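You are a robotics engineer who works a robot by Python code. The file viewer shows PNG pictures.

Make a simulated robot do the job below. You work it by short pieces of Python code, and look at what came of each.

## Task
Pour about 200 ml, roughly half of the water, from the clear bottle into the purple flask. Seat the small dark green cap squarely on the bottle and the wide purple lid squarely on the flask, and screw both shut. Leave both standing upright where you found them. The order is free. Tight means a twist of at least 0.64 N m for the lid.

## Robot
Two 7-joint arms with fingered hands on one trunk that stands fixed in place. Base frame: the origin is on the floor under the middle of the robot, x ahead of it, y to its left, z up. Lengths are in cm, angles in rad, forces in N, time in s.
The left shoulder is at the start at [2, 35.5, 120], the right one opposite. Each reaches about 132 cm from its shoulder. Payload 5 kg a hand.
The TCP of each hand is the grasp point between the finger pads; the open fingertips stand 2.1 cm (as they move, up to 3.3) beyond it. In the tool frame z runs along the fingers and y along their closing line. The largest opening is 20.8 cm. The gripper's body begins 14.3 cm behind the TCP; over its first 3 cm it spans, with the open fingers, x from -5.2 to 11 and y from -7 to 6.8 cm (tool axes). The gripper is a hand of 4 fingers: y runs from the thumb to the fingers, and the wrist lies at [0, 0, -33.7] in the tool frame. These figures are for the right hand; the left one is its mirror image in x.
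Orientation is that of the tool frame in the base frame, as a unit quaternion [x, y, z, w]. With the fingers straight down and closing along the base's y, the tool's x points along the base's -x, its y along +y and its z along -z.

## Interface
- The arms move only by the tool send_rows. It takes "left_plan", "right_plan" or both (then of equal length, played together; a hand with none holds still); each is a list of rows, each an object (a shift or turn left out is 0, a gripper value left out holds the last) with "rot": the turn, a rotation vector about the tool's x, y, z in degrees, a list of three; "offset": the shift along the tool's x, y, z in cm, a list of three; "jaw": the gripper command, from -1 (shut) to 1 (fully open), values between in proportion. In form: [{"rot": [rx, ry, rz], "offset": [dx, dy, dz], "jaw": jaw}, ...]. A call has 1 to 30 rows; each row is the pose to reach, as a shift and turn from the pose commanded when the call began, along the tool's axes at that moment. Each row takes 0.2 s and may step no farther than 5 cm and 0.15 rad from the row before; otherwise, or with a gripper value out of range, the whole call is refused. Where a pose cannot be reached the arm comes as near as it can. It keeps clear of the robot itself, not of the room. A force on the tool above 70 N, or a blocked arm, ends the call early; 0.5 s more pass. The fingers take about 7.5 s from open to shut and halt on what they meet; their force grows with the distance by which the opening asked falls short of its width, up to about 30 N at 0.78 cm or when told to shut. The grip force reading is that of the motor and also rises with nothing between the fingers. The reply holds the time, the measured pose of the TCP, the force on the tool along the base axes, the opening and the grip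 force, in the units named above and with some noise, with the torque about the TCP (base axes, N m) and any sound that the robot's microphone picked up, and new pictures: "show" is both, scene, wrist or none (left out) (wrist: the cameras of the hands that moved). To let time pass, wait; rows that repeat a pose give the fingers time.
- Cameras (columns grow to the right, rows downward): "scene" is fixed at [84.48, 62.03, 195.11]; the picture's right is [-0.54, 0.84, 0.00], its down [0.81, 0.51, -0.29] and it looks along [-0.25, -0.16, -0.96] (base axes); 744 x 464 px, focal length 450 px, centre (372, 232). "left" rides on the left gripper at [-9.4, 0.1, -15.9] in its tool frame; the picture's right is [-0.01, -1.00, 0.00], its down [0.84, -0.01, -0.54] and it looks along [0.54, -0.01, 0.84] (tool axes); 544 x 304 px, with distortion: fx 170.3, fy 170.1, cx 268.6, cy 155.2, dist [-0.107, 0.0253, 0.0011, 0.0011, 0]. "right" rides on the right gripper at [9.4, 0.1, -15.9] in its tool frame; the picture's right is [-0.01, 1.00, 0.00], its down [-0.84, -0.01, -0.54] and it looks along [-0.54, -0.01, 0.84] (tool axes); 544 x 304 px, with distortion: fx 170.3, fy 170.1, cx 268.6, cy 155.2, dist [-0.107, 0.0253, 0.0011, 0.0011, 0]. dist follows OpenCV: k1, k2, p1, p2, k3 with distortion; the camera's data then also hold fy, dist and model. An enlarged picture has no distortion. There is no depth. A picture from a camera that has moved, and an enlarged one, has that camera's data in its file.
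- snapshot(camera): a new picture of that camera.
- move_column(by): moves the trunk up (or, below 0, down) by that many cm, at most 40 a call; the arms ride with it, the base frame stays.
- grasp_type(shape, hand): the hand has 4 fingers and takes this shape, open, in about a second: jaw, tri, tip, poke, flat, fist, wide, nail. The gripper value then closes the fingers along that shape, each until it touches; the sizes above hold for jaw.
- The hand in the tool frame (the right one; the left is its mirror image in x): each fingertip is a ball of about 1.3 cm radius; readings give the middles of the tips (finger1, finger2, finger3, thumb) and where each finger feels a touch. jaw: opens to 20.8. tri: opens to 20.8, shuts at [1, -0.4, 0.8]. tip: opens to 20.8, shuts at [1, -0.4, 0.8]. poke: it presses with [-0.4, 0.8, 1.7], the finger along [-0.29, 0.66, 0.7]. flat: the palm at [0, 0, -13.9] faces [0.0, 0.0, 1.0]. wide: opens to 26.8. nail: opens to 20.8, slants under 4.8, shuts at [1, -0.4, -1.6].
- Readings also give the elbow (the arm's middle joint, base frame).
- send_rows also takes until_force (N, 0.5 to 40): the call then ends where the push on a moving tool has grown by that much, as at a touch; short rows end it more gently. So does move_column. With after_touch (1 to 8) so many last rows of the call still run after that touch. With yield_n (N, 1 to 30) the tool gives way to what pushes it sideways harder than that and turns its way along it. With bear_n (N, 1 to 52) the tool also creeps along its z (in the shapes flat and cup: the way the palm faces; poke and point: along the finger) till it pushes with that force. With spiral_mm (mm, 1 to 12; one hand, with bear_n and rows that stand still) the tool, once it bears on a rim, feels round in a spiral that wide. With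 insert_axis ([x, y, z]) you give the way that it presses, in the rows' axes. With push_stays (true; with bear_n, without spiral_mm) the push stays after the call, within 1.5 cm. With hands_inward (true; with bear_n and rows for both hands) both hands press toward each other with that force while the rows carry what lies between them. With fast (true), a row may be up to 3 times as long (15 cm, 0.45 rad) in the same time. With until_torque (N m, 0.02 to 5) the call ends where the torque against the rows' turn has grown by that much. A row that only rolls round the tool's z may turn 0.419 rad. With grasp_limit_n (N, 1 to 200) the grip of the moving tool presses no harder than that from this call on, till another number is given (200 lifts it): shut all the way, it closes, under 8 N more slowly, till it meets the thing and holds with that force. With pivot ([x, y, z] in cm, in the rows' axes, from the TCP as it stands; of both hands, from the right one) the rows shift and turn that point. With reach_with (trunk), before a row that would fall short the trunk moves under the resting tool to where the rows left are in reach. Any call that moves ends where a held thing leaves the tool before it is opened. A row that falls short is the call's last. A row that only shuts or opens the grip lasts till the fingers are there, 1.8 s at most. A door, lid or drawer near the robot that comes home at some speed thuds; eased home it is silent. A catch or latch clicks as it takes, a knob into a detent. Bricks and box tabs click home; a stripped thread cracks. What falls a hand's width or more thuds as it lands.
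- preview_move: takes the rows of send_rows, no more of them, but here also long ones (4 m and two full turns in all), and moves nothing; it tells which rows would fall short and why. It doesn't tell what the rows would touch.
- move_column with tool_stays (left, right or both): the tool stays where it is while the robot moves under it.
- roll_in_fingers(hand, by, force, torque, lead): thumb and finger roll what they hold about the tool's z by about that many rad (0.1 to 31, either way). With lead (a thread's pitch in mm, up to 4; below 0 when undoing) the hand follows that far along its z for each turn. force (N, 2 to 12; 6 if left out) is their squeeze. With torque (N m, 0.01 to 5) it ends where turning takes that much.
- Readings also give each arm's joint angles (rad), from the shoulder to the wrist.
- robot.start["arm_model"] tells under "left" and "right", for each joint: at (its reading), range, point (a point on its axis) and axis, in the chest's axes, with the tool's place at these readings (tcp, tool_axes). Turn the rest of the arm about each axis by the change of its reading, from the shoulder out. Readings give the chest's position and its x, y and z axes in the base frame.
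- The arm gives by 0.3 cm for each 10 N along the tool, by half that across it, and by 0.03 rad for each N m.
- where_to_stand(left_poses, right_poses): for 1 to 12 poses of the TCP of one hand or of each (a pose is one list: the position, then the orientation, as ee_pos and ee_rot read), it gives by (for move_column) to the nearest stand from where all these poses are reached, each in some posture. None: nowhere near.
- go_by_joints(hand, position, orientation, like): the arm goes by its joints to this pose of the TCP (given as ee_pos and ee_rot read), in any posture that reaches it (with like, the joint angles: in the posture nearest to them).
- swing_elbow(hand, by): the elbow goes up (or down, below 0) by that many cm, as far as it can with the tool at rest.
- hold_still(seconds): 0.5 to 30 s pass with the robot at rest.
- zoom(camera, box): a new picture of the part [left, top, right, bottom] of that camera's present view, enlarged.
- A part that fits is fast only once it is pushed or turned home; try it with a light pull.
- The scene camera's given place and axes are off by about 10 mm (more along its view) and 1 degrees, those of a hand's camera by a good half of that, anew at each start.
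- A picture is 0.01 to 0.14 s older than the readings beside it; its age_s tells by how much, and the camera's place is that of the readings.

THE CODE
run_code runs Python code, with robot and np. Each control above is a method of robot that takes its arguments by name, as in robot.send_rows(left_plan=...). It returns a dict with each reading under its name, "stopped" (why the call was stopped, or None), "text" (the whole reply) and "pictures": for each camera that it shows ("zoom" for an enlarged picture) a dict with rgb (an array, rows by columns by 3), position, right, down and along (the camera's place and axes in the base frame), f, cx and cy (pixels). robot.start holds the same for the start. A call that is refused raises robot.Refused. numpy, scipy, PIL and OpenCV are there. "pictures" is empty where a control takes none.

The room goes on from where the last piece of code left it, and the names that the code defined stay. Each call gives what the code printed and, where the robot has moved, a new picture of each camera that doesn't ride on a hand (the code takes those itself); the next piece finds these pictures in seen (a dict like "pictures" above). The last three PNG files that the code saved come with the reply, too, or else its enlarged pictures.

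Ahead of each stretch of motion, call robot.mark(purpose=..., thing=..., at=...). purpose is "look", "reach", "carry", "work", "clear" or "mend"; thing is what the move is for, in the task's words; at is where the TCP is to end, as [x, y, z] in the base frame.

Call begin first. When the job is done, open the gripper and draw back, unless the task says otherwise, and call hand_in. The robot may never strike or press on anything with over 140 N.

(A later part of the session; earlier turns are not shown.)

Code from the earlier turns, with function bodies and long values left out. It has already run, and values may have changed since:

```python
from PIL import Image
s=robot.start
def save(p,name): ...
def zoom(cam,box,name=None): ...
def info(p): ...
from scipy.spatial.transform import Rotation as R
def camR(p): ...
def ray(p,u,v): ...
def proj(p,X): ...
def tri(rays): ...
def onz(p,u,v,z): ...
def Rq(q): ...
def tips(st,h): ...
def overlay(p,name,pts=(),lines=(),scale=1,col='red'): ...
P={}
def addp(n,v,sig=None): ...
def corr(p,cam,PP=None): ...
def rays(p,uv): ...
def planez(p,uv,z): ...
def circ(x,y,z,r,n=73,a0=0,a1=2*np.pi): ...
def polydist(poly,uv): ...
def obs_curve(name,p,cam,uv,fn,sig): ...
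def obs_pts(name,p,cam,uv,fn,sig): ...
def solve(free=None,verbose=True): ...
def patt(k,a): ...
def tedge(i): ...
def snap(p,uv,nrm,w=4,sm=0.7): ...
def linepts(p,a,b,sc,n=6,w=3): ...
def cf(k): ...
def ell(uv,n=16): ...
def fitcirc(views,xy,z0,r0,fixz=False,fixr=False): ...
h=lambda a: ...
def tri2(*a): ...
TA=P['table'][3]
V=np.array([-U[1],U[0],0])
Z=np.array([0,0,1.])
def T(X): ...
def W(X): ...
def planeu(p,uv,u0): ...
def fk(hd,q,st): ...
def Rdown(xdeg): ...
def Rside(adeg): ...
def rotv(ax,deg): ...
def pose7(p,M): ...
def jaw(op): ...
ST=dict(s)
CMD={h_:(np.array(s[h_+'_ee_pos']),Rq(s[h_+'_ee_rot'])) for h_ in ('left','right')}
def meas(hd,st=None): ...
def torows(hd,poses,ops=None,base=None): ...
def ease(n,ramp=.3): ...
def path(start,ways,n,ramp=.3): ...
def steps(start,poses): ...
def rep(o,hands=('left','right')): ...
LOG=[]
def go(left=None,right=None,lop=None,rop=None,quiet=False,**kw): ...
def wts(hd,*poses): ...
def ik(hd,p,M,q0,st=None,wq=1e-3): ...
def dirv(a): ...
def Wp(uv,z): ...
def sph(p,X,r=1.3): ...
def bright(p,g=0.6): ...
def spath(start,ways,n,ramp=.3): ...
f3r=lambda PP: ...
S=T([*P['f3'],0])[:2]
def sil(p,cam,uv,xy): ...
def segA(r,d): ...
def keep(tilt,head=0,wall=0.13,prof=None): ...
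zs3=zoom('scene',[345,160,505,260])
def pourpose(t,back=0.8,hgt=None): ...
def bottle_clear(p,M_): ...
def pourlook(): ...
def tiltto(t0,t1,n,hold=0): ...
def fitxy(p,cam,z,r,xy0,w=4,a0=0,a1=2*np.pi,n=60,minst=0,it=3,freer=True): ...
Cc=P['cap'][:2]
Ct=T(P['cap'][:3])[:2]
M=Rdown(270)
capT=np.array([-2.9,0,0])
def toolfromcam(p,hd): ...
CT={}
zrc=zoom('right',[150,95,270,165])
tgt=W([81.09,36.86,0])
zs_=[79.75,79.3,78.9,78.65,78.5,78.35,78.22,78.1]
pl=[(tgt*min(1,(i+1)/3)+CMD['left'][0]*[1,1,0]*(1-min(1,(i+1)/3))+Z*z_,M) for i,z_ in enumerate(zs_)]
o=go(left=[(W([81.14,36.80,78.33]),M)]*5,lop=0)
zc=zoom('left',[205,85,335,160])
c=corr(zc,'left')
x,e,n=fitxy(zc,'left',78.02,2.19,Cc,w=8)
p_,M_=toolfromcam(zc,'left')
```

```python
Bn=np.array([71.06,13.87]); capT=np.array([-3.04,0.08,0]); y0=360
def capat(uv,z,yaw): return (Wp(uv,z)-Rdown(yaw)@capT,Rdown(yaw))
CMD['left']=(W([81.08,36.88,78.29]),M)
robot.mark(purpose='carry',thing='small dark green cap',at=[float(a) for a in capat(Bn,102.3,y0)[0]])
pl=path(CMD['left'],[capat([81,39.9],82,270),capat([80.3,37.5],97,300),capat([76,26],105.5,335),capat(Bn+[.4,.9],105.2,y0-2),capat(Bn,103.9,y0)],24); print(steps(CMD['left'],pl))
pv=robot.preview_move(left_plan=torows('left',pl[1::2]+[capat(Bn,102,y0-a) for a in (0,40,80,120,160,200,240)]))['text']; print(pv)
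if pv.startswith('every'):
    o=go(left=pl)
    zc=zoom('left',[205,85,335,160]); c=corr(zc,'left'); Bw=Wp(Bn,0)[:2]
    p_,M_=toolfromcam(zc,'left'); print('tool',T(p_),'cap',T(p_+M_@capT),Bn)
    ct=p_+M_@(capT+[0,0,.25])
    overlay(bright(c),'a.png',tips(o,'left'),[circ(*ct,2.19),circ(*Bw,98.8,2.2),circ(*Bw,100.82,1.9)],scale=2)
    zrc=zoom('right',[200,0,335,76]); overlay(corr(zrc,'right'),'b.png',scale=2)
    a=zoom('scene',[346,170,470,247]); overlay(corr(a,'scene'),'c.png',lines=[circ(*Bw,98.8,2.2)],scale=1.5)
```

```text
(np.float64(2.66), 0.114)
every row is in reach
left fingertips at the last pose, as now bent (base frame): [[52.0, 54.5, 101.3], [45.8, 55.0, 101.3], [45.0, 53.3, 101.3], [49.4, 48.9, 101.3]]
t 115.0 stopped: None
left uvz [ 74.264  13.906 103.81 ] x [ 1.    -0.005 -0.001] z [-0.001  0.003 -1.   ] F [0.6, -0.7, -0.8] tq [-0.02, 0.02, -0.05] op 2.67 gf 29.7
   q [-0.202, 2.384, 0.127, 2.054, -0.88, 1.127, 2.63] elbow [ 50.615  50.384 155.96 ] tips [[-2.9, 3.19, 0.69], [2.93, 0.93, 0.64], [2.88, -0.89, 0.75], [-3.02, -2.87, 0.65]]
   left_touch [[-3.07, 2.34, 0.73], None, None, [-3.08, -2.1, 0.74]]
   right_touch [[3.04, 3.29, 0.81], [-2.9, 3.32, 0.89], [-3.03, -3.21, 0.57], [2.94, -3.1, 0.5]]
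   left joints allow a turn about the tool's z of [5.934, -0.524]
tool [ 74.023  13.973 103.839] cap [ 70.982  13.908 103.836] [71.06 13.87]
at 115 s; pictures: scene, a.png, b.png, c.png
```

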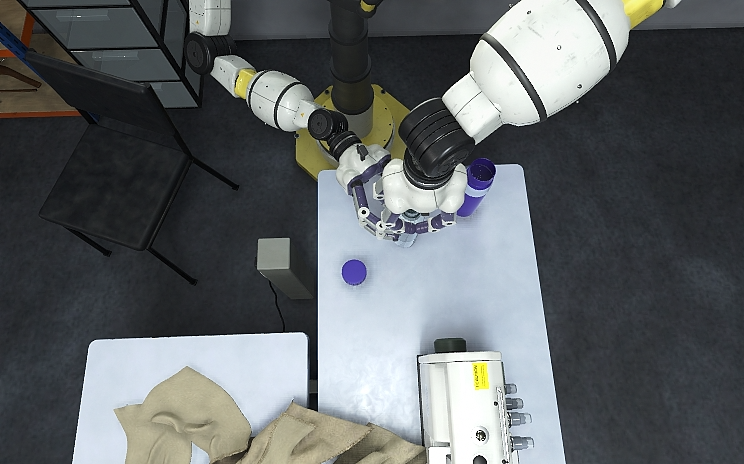

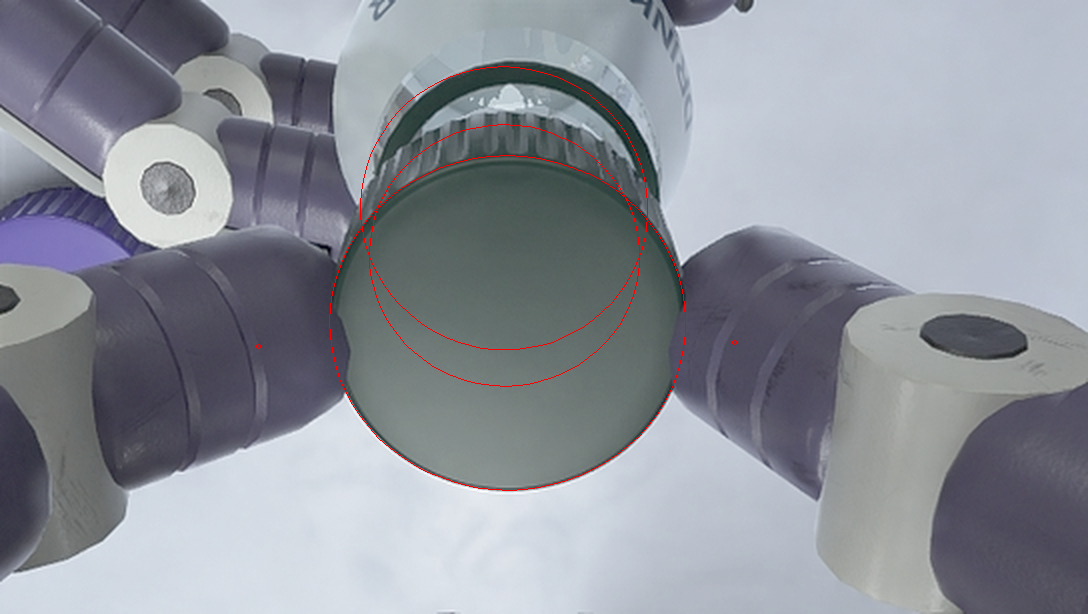

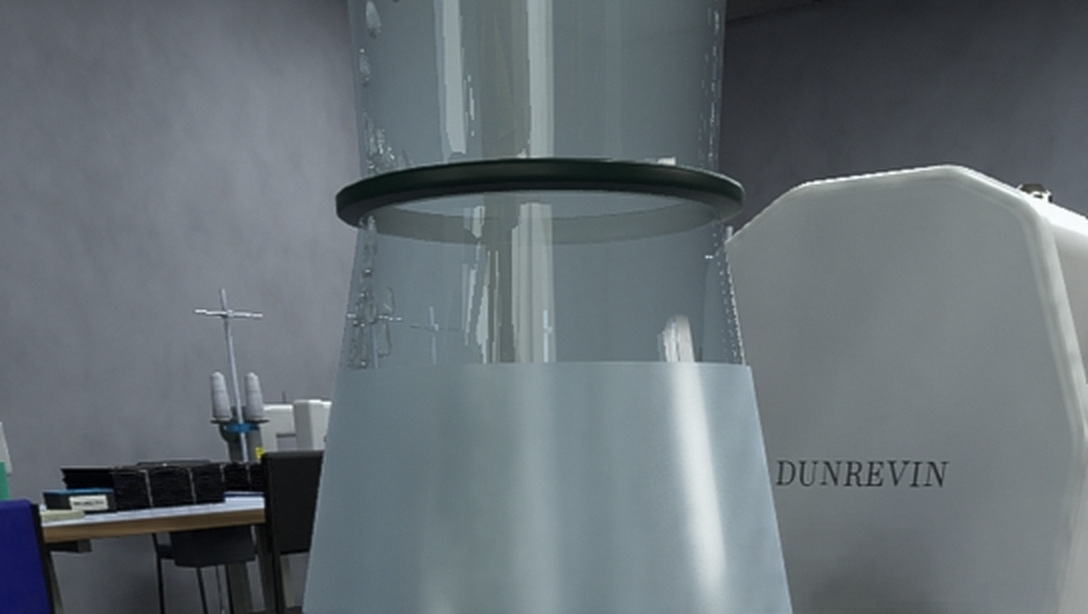

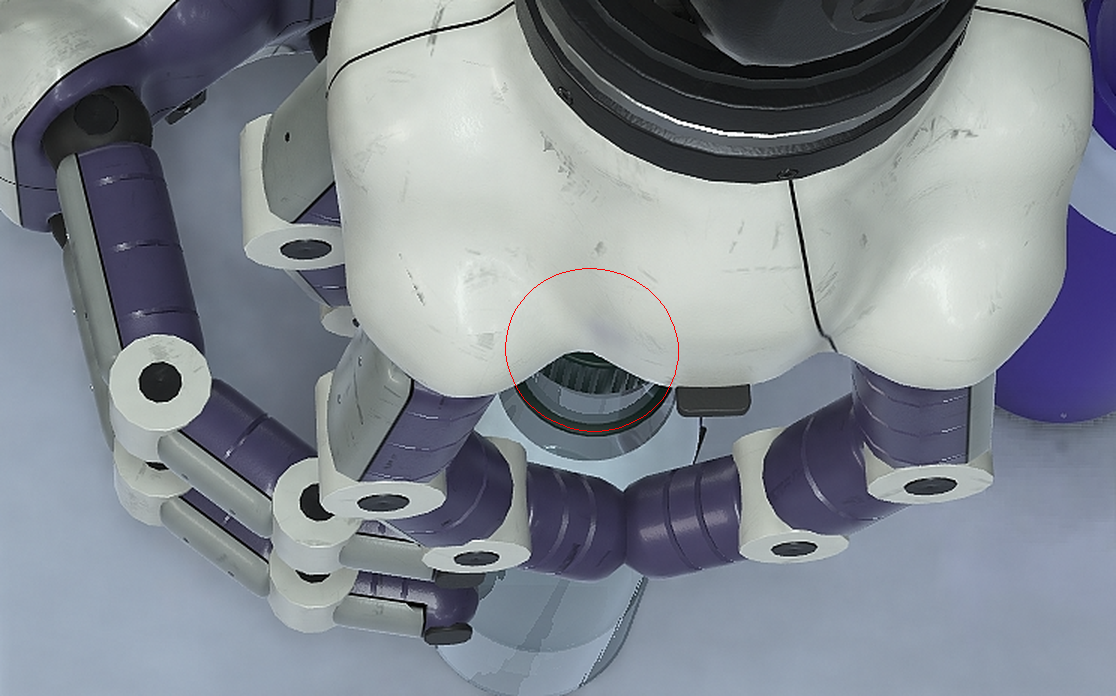

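```python
aU=TA
for i in range(4):
    zc=zoom('left',[215,80,315,137]); p_,M_=toolfromcam(zc,'left')
    x,e,n=fitxy(zc,'left',98.8,2.2,Bw+0.18*V[:2],w=5,a0=aU+np.pi-1.05,a1=aU+np.pi+1.05,freer=False)
    print('tool',T(p_),T(M_[:,2]),'ring',T([x[0],x[1],0]),e,n,'ring in tool',M_.T@(np.array([x[0],x[1],98.8])-p_))
overlay(bright(corr(zc,'left')),'a.png',[],[circ(x[0],x[1],98.8,2.2)],scale=2)
a=zoom('scene',[380,190,442,229]); x,e,n=fitxy(a,'scene',98.8,2.205,Bw,w=4,a0=aU-1,a1=aU+1,freer=False); print(T([x[0],x[1],0]),e,n)
cb=p_+M_@(capT+[0,0,2.25])
overlay(corr(a,'scene'),'c.png',lines=[circ(x[0],x[1],98.8,2.2),circ(*cb,2.19)],scale=1.5)
```

```text
tool [ 74.023  13.973 103.839] [ 0.001  0.002 -1.   ] ring [70.983 14.055  0.   ] 0.15 60 ring in tool [-3.046 -0.056  5.036]
tool [ 74.023  13.973 103.839] [ 0.001  0.002 -1.   ] ring [70.983 14.055  0.   ] 0.15 60 ring in tool [-3.046 -0.055  5.036]
tool [ 74.023  13.973 103.839] [ 0.001  0.002 -1.   ] ring [70.983 14.056  0.   ] 0.15 60 ring in tool [-3.046 -0.056  5.036]
tool [ 74.023  13.973 103.839] [ 0.001  0.002 -1.   ] ring [70.983 14.056  0.   ] 0.15 60 ring in tool [-3.045 -0.056  5.036]
[71.2   13.869  0.   ] 0.2 60
at 115 s; pictures: a.png, c.png
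```

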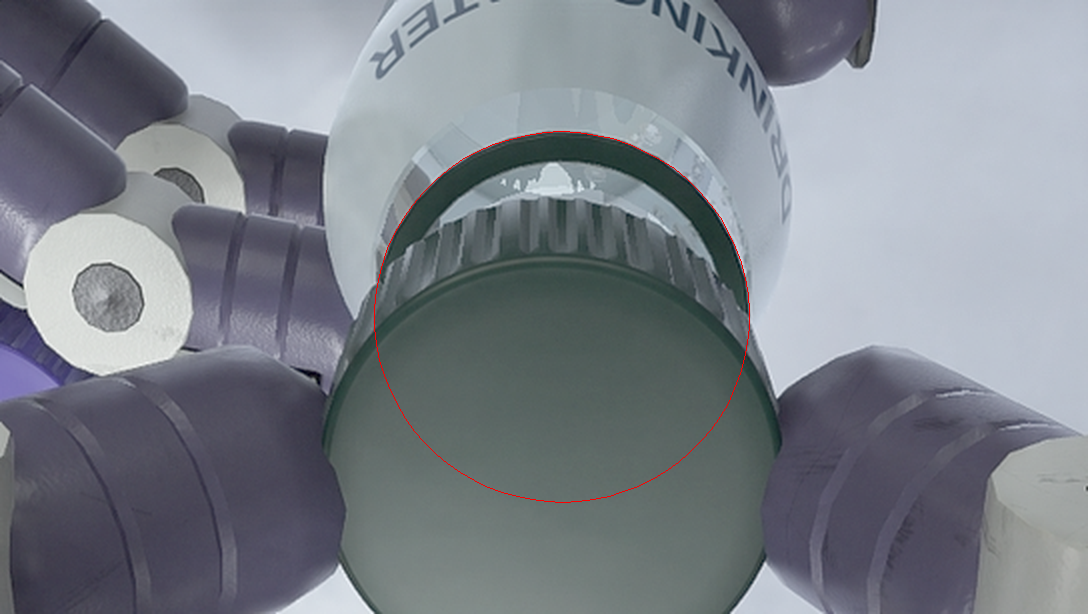

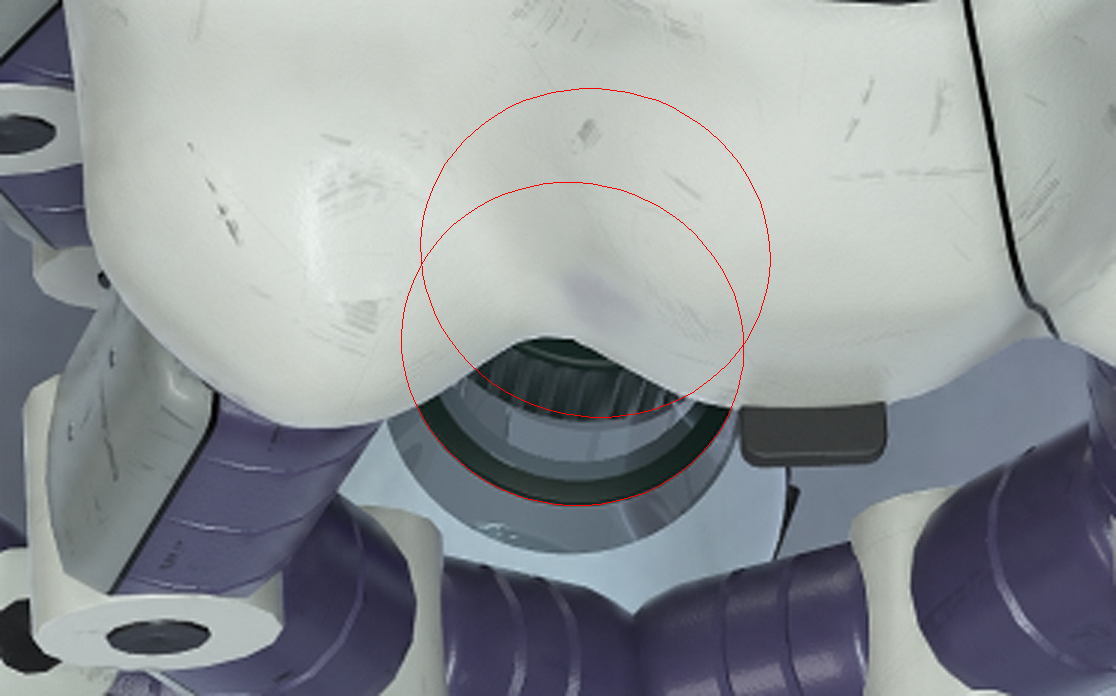

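```python
Bc=Bn+[0.05,0.12]
zs_=[103.7,103.45,103.2,103.0,102.8,102.6,102.4,102.2,102.0,101.8,101.6,101.4,101.25]
pl=[capat(Bc,z_,y0) for z_ in zs_]
o=go(left=pl,until_force=3)
def caplook():
    zc=zoom('left',[205,85,335,160]); c=corr(zc,'left')
    p_,M_=toolfromcam(zc,'left'); print('tool',T(p_),'cap',T(p_+M_@capT))
    ct=p_+M_@(capT+[0,0,.25])
    overlay(bright(c),'a.png',[],[circ(*ct,2.19)],scale=2)
    zrc=zoom('right',[215,0,320,59]); overlay(bright(corr(zrc,'right')),'b.png',scale=2)
    return zc,zrc
zc,zrc=caplook(); rep(o,['right'])
```

```text
t 118.1 stopped: stopped in row 13 (left hand): the force on the tool changed by as much as was asked; the commanded pose now lies on the row's line, as far along as the tool got
left uvz [ 74.284  13.989 101.7  ] x [ 1.     0.005 -0.003] z [-0.003  0.003 -1.   ] F [1.9, 0.3, 1.3] tq [-0.03, 0.01, 0.01] op 2.67 gf 29.8
   q [-0.225, 2.381, 0.11, 2.072, -0.901, 1.084, 2.646] elbow [ 51.327  50.149 155.39 ] tips [[-2.9, 3.19, 0.69], [2.93, 0.93, 0.64], [2.88, -0.89, 0.75], [-3.02, -2.87, 0.65]]
   left_touch [[-3.07, 2.26, 0.77], None, None, [-3.13, -2.04, 0.71]]
   right_touch [[2.99, 3.37, 0.88], [-2.89, 3.28, 0.87], [-3.02, -3.24, 0.57], [2.88, -3.1, 0.58]]
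   left joints allow a turn about the tool's z of [5.934, -0.524]
   stopped in row 13 (left hand) the force on the tool changed by as much as was asked; the commanded pose now lies on the row's line, as far along as the tool got
tool [ 74.301  14.146 101.569] cap [ 71.261  14.059 101.569]
t 118.1 stopped: stopped in row 13 (left hand): the force on the tool changed by as much as was asked; the commanded pose now lies on the row's line, as far along as the tool got
right uvz [70.343 13.639 87.9  ] x [-0.001  0.006  1.   ] z [ 0.817  0.576 -0.002] F [-1.0, -0.5, -0.5] tq [0.06, -0.05, -0.02] op 5.91 gf 29.9
   q [0.674, -0.096, -1.4, 1.611, -0.316, -0.37, 2.512] elbow [ 12.828 -41.26   80.83 ] tips [[2.97, 4.36, 0.76], [-2.89, 4.16, 0.87], [-2.91, -4.12, 0.71], [3.07, -4.0, 0.71]]
   left_touch [[-3.07, 2.26, 0.77], None, None, [-3.13, -2.04, 0.71]]
   right_touch [[2.99, 3.37, 0.88], [-2.89, 3.28, 0.87], [-3.02, -3.24, 0.57], [2.88, -3.1, 0.58]]
   left joints allow a turn about the tool's z of [5.934, -0.524]
   stopped in row 13 (left hand) the force on the tool changed by as much as was asked; the commanded pose now lies on the row's line, as far along as the tool got
at 118 s; pictures: scene, a.png, b.png
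```

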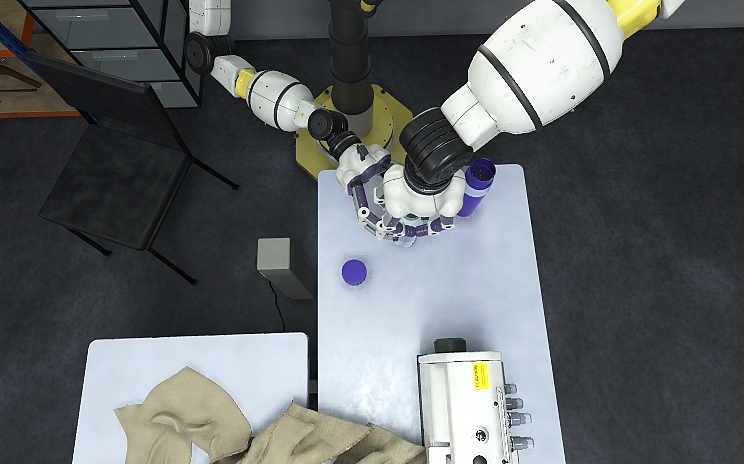

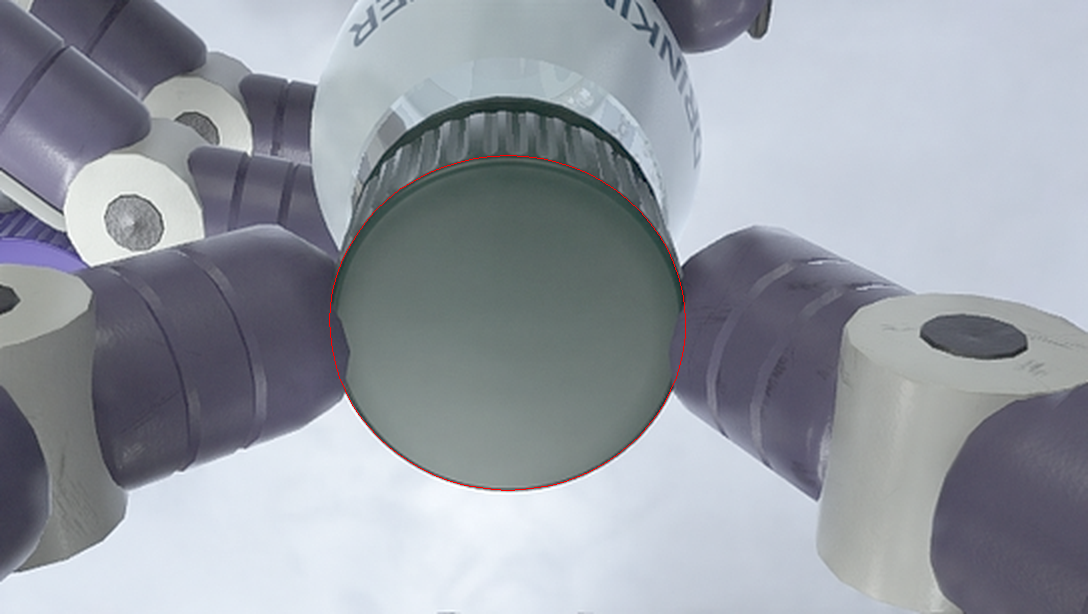

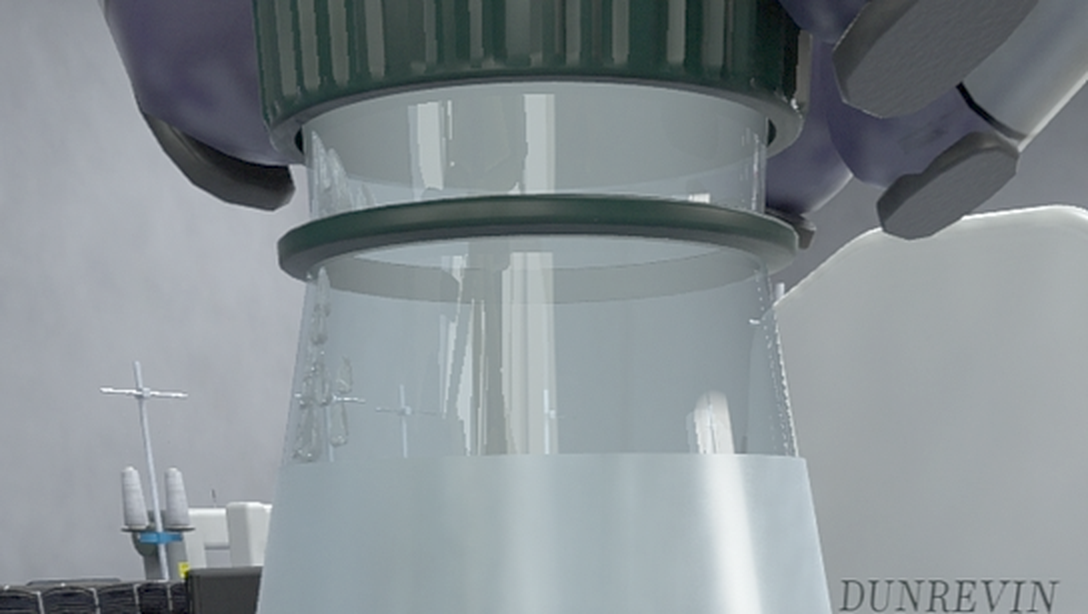

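```python
robot.mark(purpose='work',thing='small dark green cap',at=[float(a) for a in capat(Bc,101.3,y0-270)[0]])
def axtq(o,piv):
    p,M_=meas('left',o); r_=M_@np.array(piv,float); return float((np.array(o['left_torque'])-np.cross(r_,o['left_wrist_force'])/100)[2])
def yawof(o=None):
    x=T(meas('left',o)[1][:,0]); return float(np.degrees(np.arctan2(x[1],x[0]))%360)
def twist(angs,piv,**kw):
    a=dict(left_plan=[{'rot':[0,0,float(t)]} for t in angs],**kw)
    if np.linalg.norm(piv)>0: a['pivot']=[float(v) for v in piv]
    o=robot.send_rows(**a); ST.update(o); LOG.append(o); CMD['left']=meas('left'); rep(o); print('yaw',yawof(),'axis torque',axtq(o,piv)); return o
angs=np.cumsum([3,6]+[8.4]*28)
o=twist(angs,capT,bear_n=4,until_torque=0.22)
zc,zrc=caplook()
```

```text
t 124.6 stopped: None
left uvz [ 69.77   16.618 101.39 ] x [-0.434  0.901 -0.001] z [-0.002 -0.001 -1.   ] F [-0.9, -0.9, 2.3] tq [-0.01, 0.0, 0.06] op 2.68 gf 30.5
   q [-0.372, 1.895, 0.562, 2.19, -1.225, 1.529, -1.332] elbow [ 56.401  61.841 135.53 ] tips [[-2.9, 3.19, 0.69], [2.93, 0.93, 0.64], [2.88, -0.89, 0.75], [-3.02, -2.87, 0.65]]
right uvz [70.37  13.572 87.91 ] x [0.001 0.004 1.   ] z [ 0.82   0.572 -0.004] F [1.4, 0.6, -0.9] tq [0.08, 0.12, -0.08] op 5.87 gf 29.8
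   q [0.672, -0.098, -1.4, 1.611, -0.314, -0.375, 2.51] elbow [ 12.537 -41.436  81.01 ] tips [[2.97, 4.36, 0.76], [-2.89, 4.16, 0.87], [-2.91, -4.12, 0.71], [3.07, -4.0, 0.71]]
   left_touch [[-3.05, 2.36, 0.62], None, None, [-3.13, -2.15, 0.68]]
   right_touch [[2.98, 3.4, 0.92], [-2.87, 3.34, 0.89], [-3.03, -3.17, 0.58], [2.96, -3.08, 0.63]]
   left joints allow a turn about the tool's z of [1.571, -4.712]
yaw 115.70764300144995 axis torque 0.09707158732033233
tool [ 69.63   16.709 101.407] cap [ 71.016  14.002 101.408]
at 125 s; pictures: scene, a.png, b.png
```

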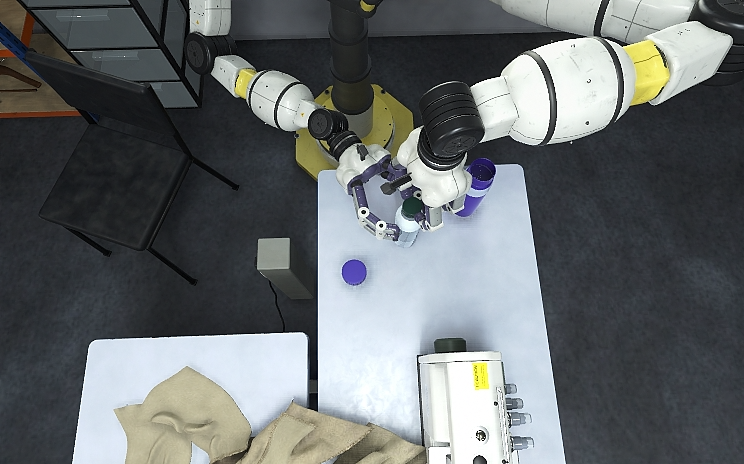

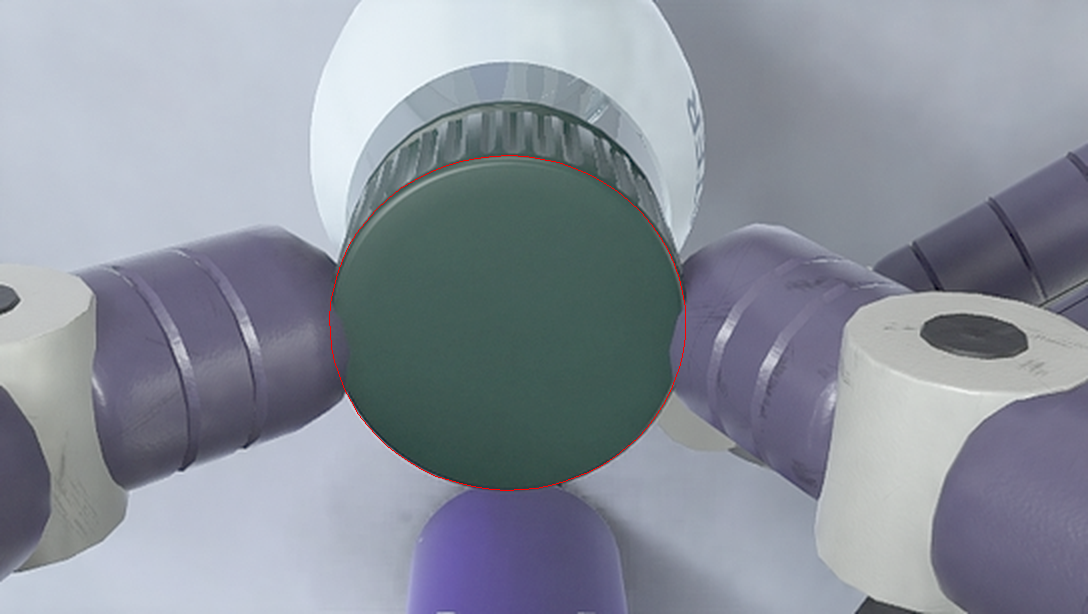

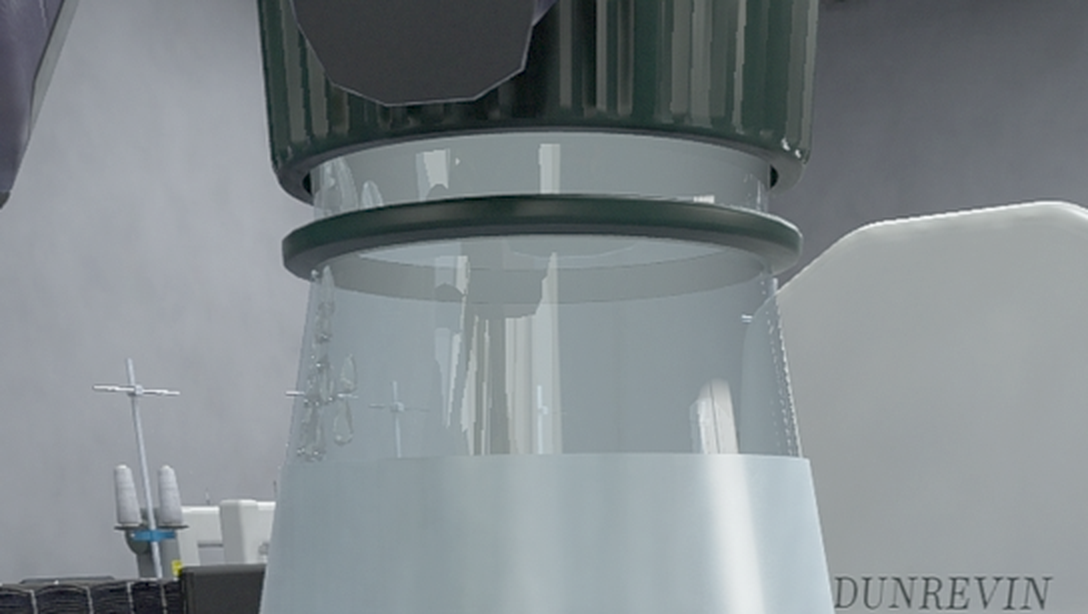

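```python
angs=np.cumsum([3]+[6]*13+[4,2])
o=twist(angs,capT,bear_n=4,until_torque=0.22)
zc,zrc=caplook()
```

```text
t 126.1 stopped: stopped in row 5 (left hand): the torque grew by the amount asked; the commanded pose is now the measured one
left uvz [ 70.674  17.016 101.27 ] x [-0.145  0.989  0.001] z [-0.003  0.001 -1.   ] F [-0.1, -0.7, 1.8] tq [0.02, 0.02, 0.25] op 2.68 gf 29.8
   q [-0.382, 1.887, 0.569, 2.171, -1.234, 1.539, -1.653] elbow [ 56.974  61.969 135.26 ] tips [[-2.9, 3.19, 0.69], [2.93, 0.93, 0.64], [2.88, -0.89, 0.75], [-3.09, -2.97, 0.69]]
right uvz [70.426 13.425 88.07 ] x [0.004 0.001 1.   ] z [ 0.832  0.555 -0.004] F [-1.3, 0.6, -1.2] tq [-0.03, 0.01, -0.2] op 5.86 gf 30.4
   q [0.653, -0.105, -1.389, 1.614, -0.332, -0.394, 2.505] elbow [ 12.148 -40.307  80.44 ] tips [[2.97, 4.36, 0.76], [-2.89, 4.16, 0.87], [-2.95, -4.13, 0.8], [3.01, -4.06, 0.84]]
   left_touch [[-2.94, 2.38, 0.75], None, None, [-3.25, -2.14, 0.73]]
   right_touch [[3.08, 3.23, 0.89], [-2.9, 3.26, 0.88], [-3.06, -3.14, 0.6], [2.92, -3.1, 0.73]]
   left joints allow a turn about the tool's z of [1.396, -5.061]
   stopped in row 5 (left hand) the torque grew by the amount asked; the commanded pose is now the measured one
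yaw 98.32393071351851 axis torque 0.2670501333856493
tool [ 70.582  17.024 101.316] cap [ 71.101  14.028 101.317]
at 126 s; pictures: scene, a.png, b.png
```

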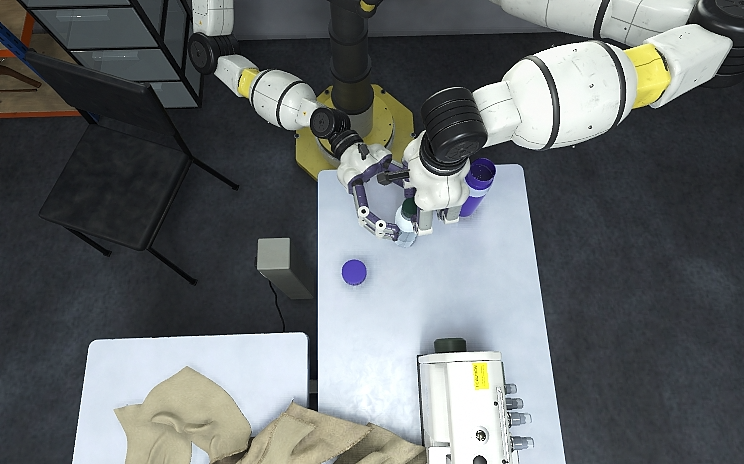

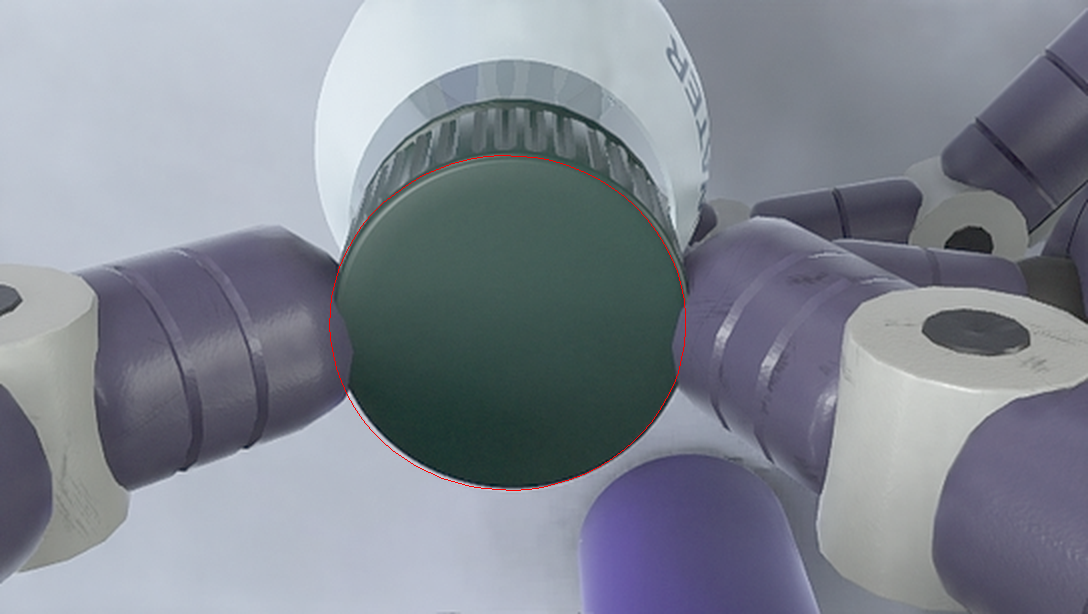

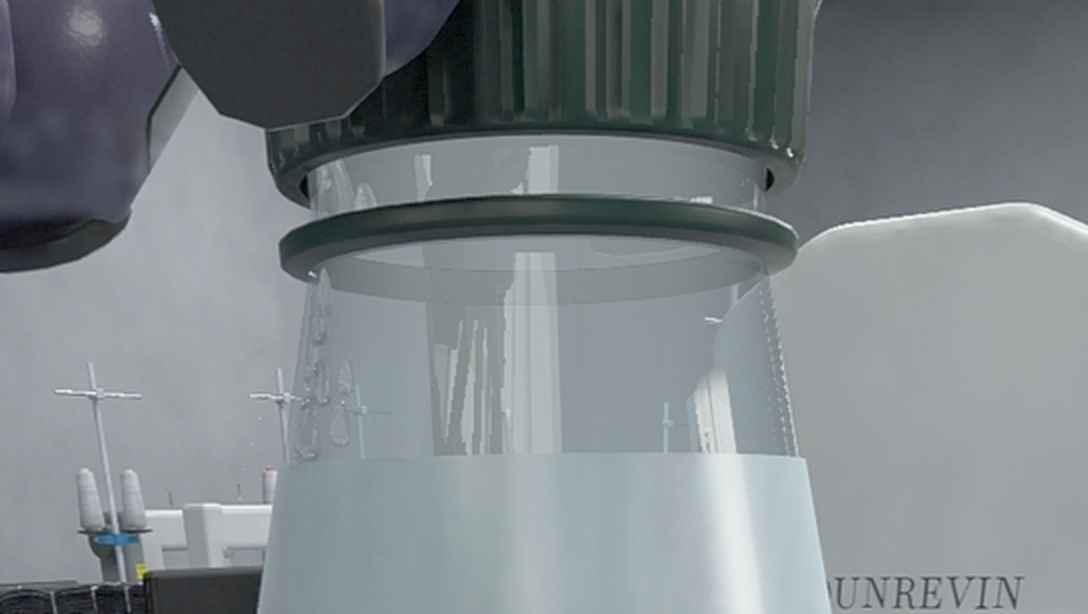

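```python
lab0=zoom('right',[215,55,320,114])
o=twist(np.arange(1,15)*1.5,capT,bear_n=4,until_torque=0.35)
zc,zrc=caplook()
lab1=zoom('right',[215,55,320,114]); Image.fromarray(np.vstack([lab0['rgb'],lab1['rgb']]).astype(np.uint8)).save('c.png')
```

```text
t 127.6 stopped: stopped in row 4 (left hand): the torque grew by the amount asked; the commanded pose is now the measured one
left uvz [ 71.03   16.917 101.32 ] x [-0.084  0.996 -0.011] z [-0.007 -0.011 -1.   ] F [0.6, -0.8, -0.5] tq [0.0, 0.07, 0.43] op 2.67 gf 29.8
   q [-0.382, 1.878, 0.571, 2.164, -1.234, 1.538, -1.721] elbow [ 56.809  62.277 134.88 ] tips [[-2.9, 3.19, 0.69], [2.93, 0.93, 0.64], [2.88, -0.89, 0.75], [-2.97, -2.97, 0.7]]
right uvz [70.452 13.48  88.04 ] x [0.002 0.008 1.   ] z [ 0.844  0.537 -0.006] F [0.0, -0.2, -2.1] tq [0.04, 0.02, -0.4] op 5.82 gf 30.1
   q [0.635, -0.112, -1.384, 1.62, -0.351, -0.419, 2.498] elbow [ 12.13  -39.786  79.88 ] tips [[2.92, 4.21, 0.74], [-2.89, 4.16, 0.87], [-2.95, -4.13, 0.8], [3.01, -4.06, 0.84]]
   left_touch [[-3.01, 2.2, 0.65], None, None, [-3.14, -2.22, 0.79]]
   right_touch [[2.98, 3.25, 0.91], [-2.83, 3.3, 0.87], [-3.01, -3.15, 0.59], [2.91, -3.21, 0.75]]
   left joints allow a turn about the tool's z of [1.222, -5.061]
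   stopped in row 4 (left hand) the torque grew by the amount asked; the commanded pose is now the measured one
yaw 94.83593793565905 axis torque 0.4321050778003788
tool [ 70.865  17.04  101.194] cap [ 71.208  14.019 101.225]
at 128 s; pictures: scene, a.png, b.png, c.png
```

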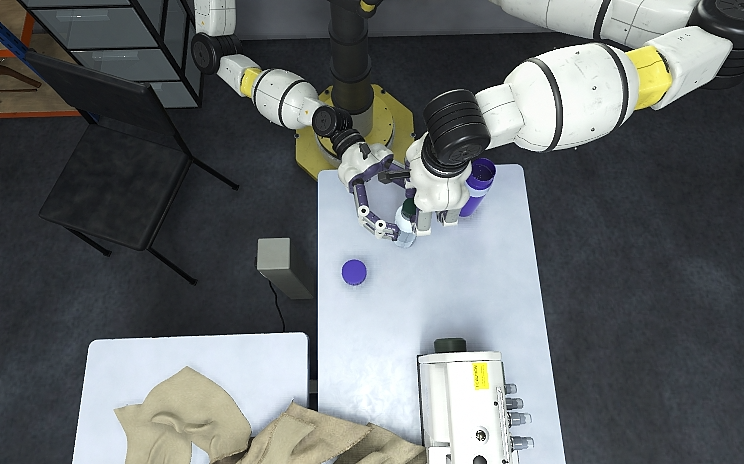

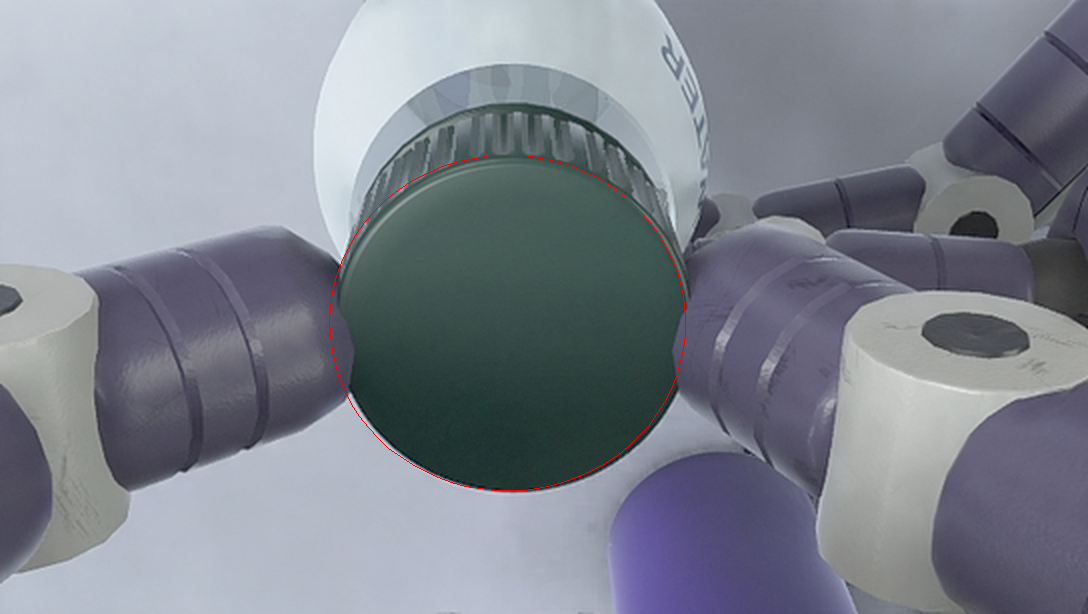

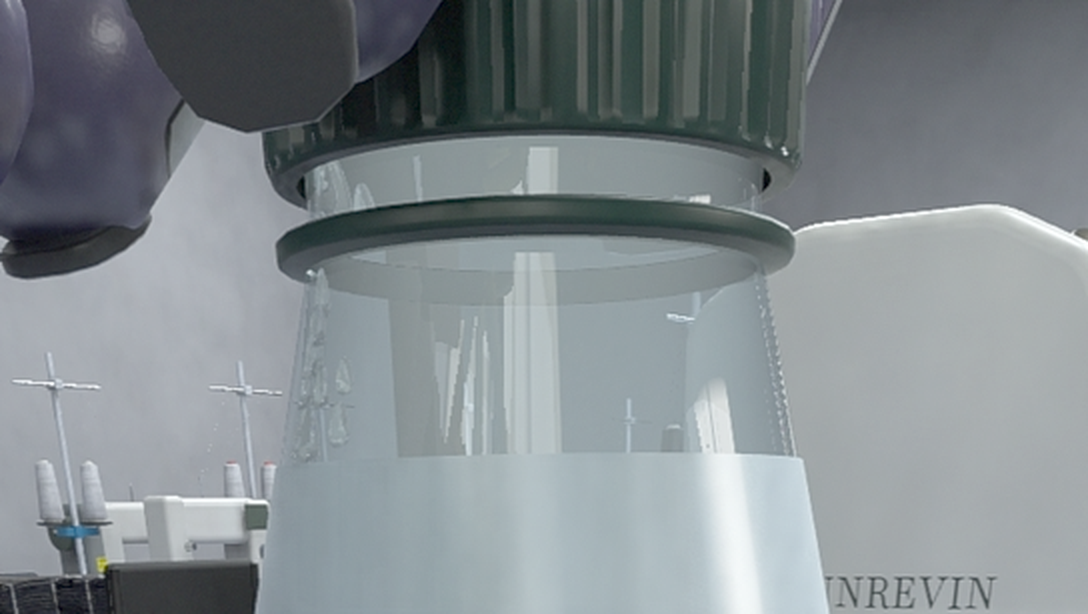

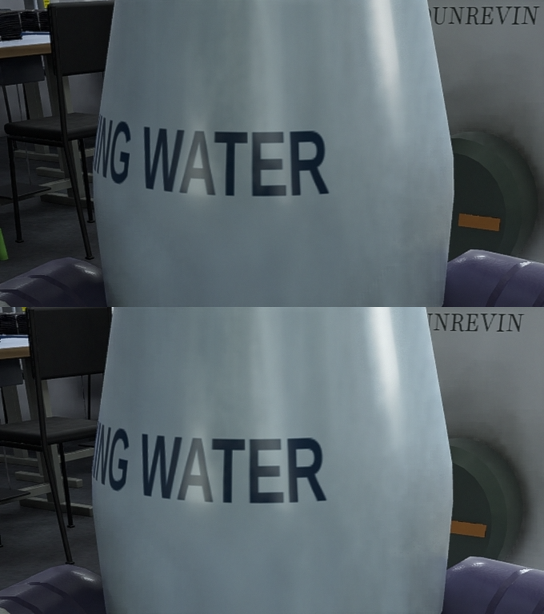

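```python
pR,MR=W([70.14,13.37,88.0]),Rside(35.3)
kn=planez(corr(zs3,'scene'),np.array([(110,365),(225,465),(531,221),(497,90),(78,160)])/1.5,92.3)
print((kn-pR)@MR)
aF=46; zF=88.5
def handpts(op):
    y=op/2+1.3; out=[]
    J=np.array([[y,.8],[y+2.2,-1.7],[9.2+(op-8.4)*.3,-6.6],[4.5,-12.5]])
    for a_,b_ in zip(J[:-1],J[1:]): out+=list(np.linspace(a_,b_,6))
    out=np.array(out); return np.r_[np.c_[np.zeros(len(out)),out],np.c_[np.zeros(len(out)),out*[-1,1]]]
CMD['right']=meas('right')
gF=(Wp(S-0.7*dirv(aF),zF),Rside(aF))
ways=[(Wp(Bn-8*dirv(33),88.2),Rside(33)),(W([58.5,10.5,88.4]),Rside(37)),(W([54.5,20.5,zF]),Rside(44)),(Wp(S-7*dirv(aF),zF),Rside(aF)),gF]
plR=path(CMD['right'],ways,26,ramp=.2); print(steps(CMD['right'],plR))
hp=handpts(9.4)
print([(round(float(np.linalg.norm((hp@M_.T+p)[:,:2]-Bw,axis=1).min()-3.33-1.4),1),round(float(np.linalg.norm((hp@M_.T+p)[:,:2]-P['f3'],axis=1).min()-3.72-1.4),1)) for p,M_ in plR])
print(robot.preview_move(right_plan=torows('right',plR))['text'])
```

```text
[[  4.3     8.732  -7.221]
 [  4.3     7.771  -1.868]
 [  4.3    -6.441  -2.466]
 [  4.3    -8.674  -7.135]
 [  4.3     4.97  -14.105]]
(np.float64(1.95), 0.024)
[(1.2, 6.8), (1.0, 7.4), (1.1, 8.2), (1.7, 9.2), (2.8, 10.1), (4.2, 10.7), (5.0, 11.0), (5.5, 11.2), (6.2, 11.4), (6.6, 11.6), (6.7, 11.4), (6.6, 10.9), (6.5, 10.1), (6.6, 9.4), (6.9, 8.6), (7.2, 8.0), (7.2, 7.3), (6.6, 6.3), (6.0, 5.0), (5.5, 3.8), (5.3, 2.6), (4.9, 1.6), (4.5, 1.0), (4.2, 0.8), (4.0, 0.9), (3.9, 0.9)]
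every row is in reach
right fingertips at the last pose, as now bent (base frame): [[37.9, 60.1, 91.4], [37.9, 60.2, 85.6], [29.7, 61.4, 85.6], [29.7, 61.4, 91.5]]
at 128 s; pictures: scene
```

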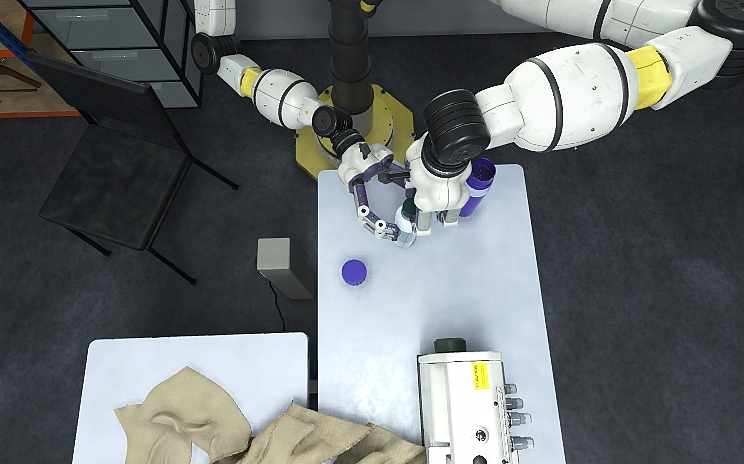

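```python
robot.mark(purpose='clear',thing='clear bottle',at=[float(a) for a in ways[0][0]])
o=go(right=[CMD['right']],rop=9.6)
if o['right_opening']>9:
    CMD['right']=meas('right')
    robot.mark(purpose='reach',thing='purple flask',at=[float(a) for a in gF[0]])
    plR=path(CMD['right'],ways,26,ramp=.2)
    o=go(right=plR,show='wrist')
    Rw=o['pictures']['right']; Ls=[f3r(P),circ(*P['f3'],96.95,3.3),circ(*P['f3'],*P['fbot'])]
    overlay(corr(Rw,'right'),'a.png',tips(o,'right'),Ls,scale=2)
    p_,M_=meas('right'); print('flask in tool',M_.T@(Wp(S,zF)-p_))
    zrf=zoom('right',[190,0,345,87]); overlay(corr(zrf,'right'),'b.png',[],Ls,scale=2)
```

```text
t 129.1 stopped: None
right uvz [70.383 13.467 87.91 ] x [0.001 0.006 1.   ] z [ 0.835  0.551 -0.004] F [0.2, 0.0, -0.8] tq [-0.01, 0.02, -0.01] op 9.67 gf 0.2
   q [0.646, -0.106, -1.388, 1.616, -0.339, -0.401, 2.501] elbow [ 12.292 -40.345  80.03 ] tips [[2.86, 6.07, 0.78], [-2.83, 6.1, 0.8], [-2.89, -6.14, 0.82], [2.98, -6.16, 0.82]]
   left_mean force [0.1, 0.02, 0.45]
   left_touch [[-3.18, 2.19, 0.76], None, None, [-3.08, -2.13, 0.69]]
   right_mean force [-0.19, 0.16, -0.29]
   right joints allow a turn about the tool's z of [1.92, -2.618]
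t 134.8 stopped: None
right uvz [61.992 30.602 88.47 ] x [-0.003 -0.003  1.   ] z [0.695 0.719 0.004] F [-0.3, -1.0, 0.5] tq [-0.02, -0.01, -0.03] op 9.67 gf 0.1
   q [0.635, -0.248, -1.525, 1.564, -0.278, -0.347, 2.457] elbow [ 13.952 -33.709  80.98 ] tips [[2.86, 6.07, 0.78], [-2.83, 6.1, 0.8], [-2.89, -6.14, 0.82], [2.98, -6.16, 0.82]]
   left_touch [[-3.11, 2.2, 0.69], None, None, [-3.17, -2.14, 0.68]]
   right joints allow a turn about the tool's z of [1.745, -1.745]
flask in tool [0.028 0.046 0.616]
at 135 s; pictures: scene, a.png, b.png
```

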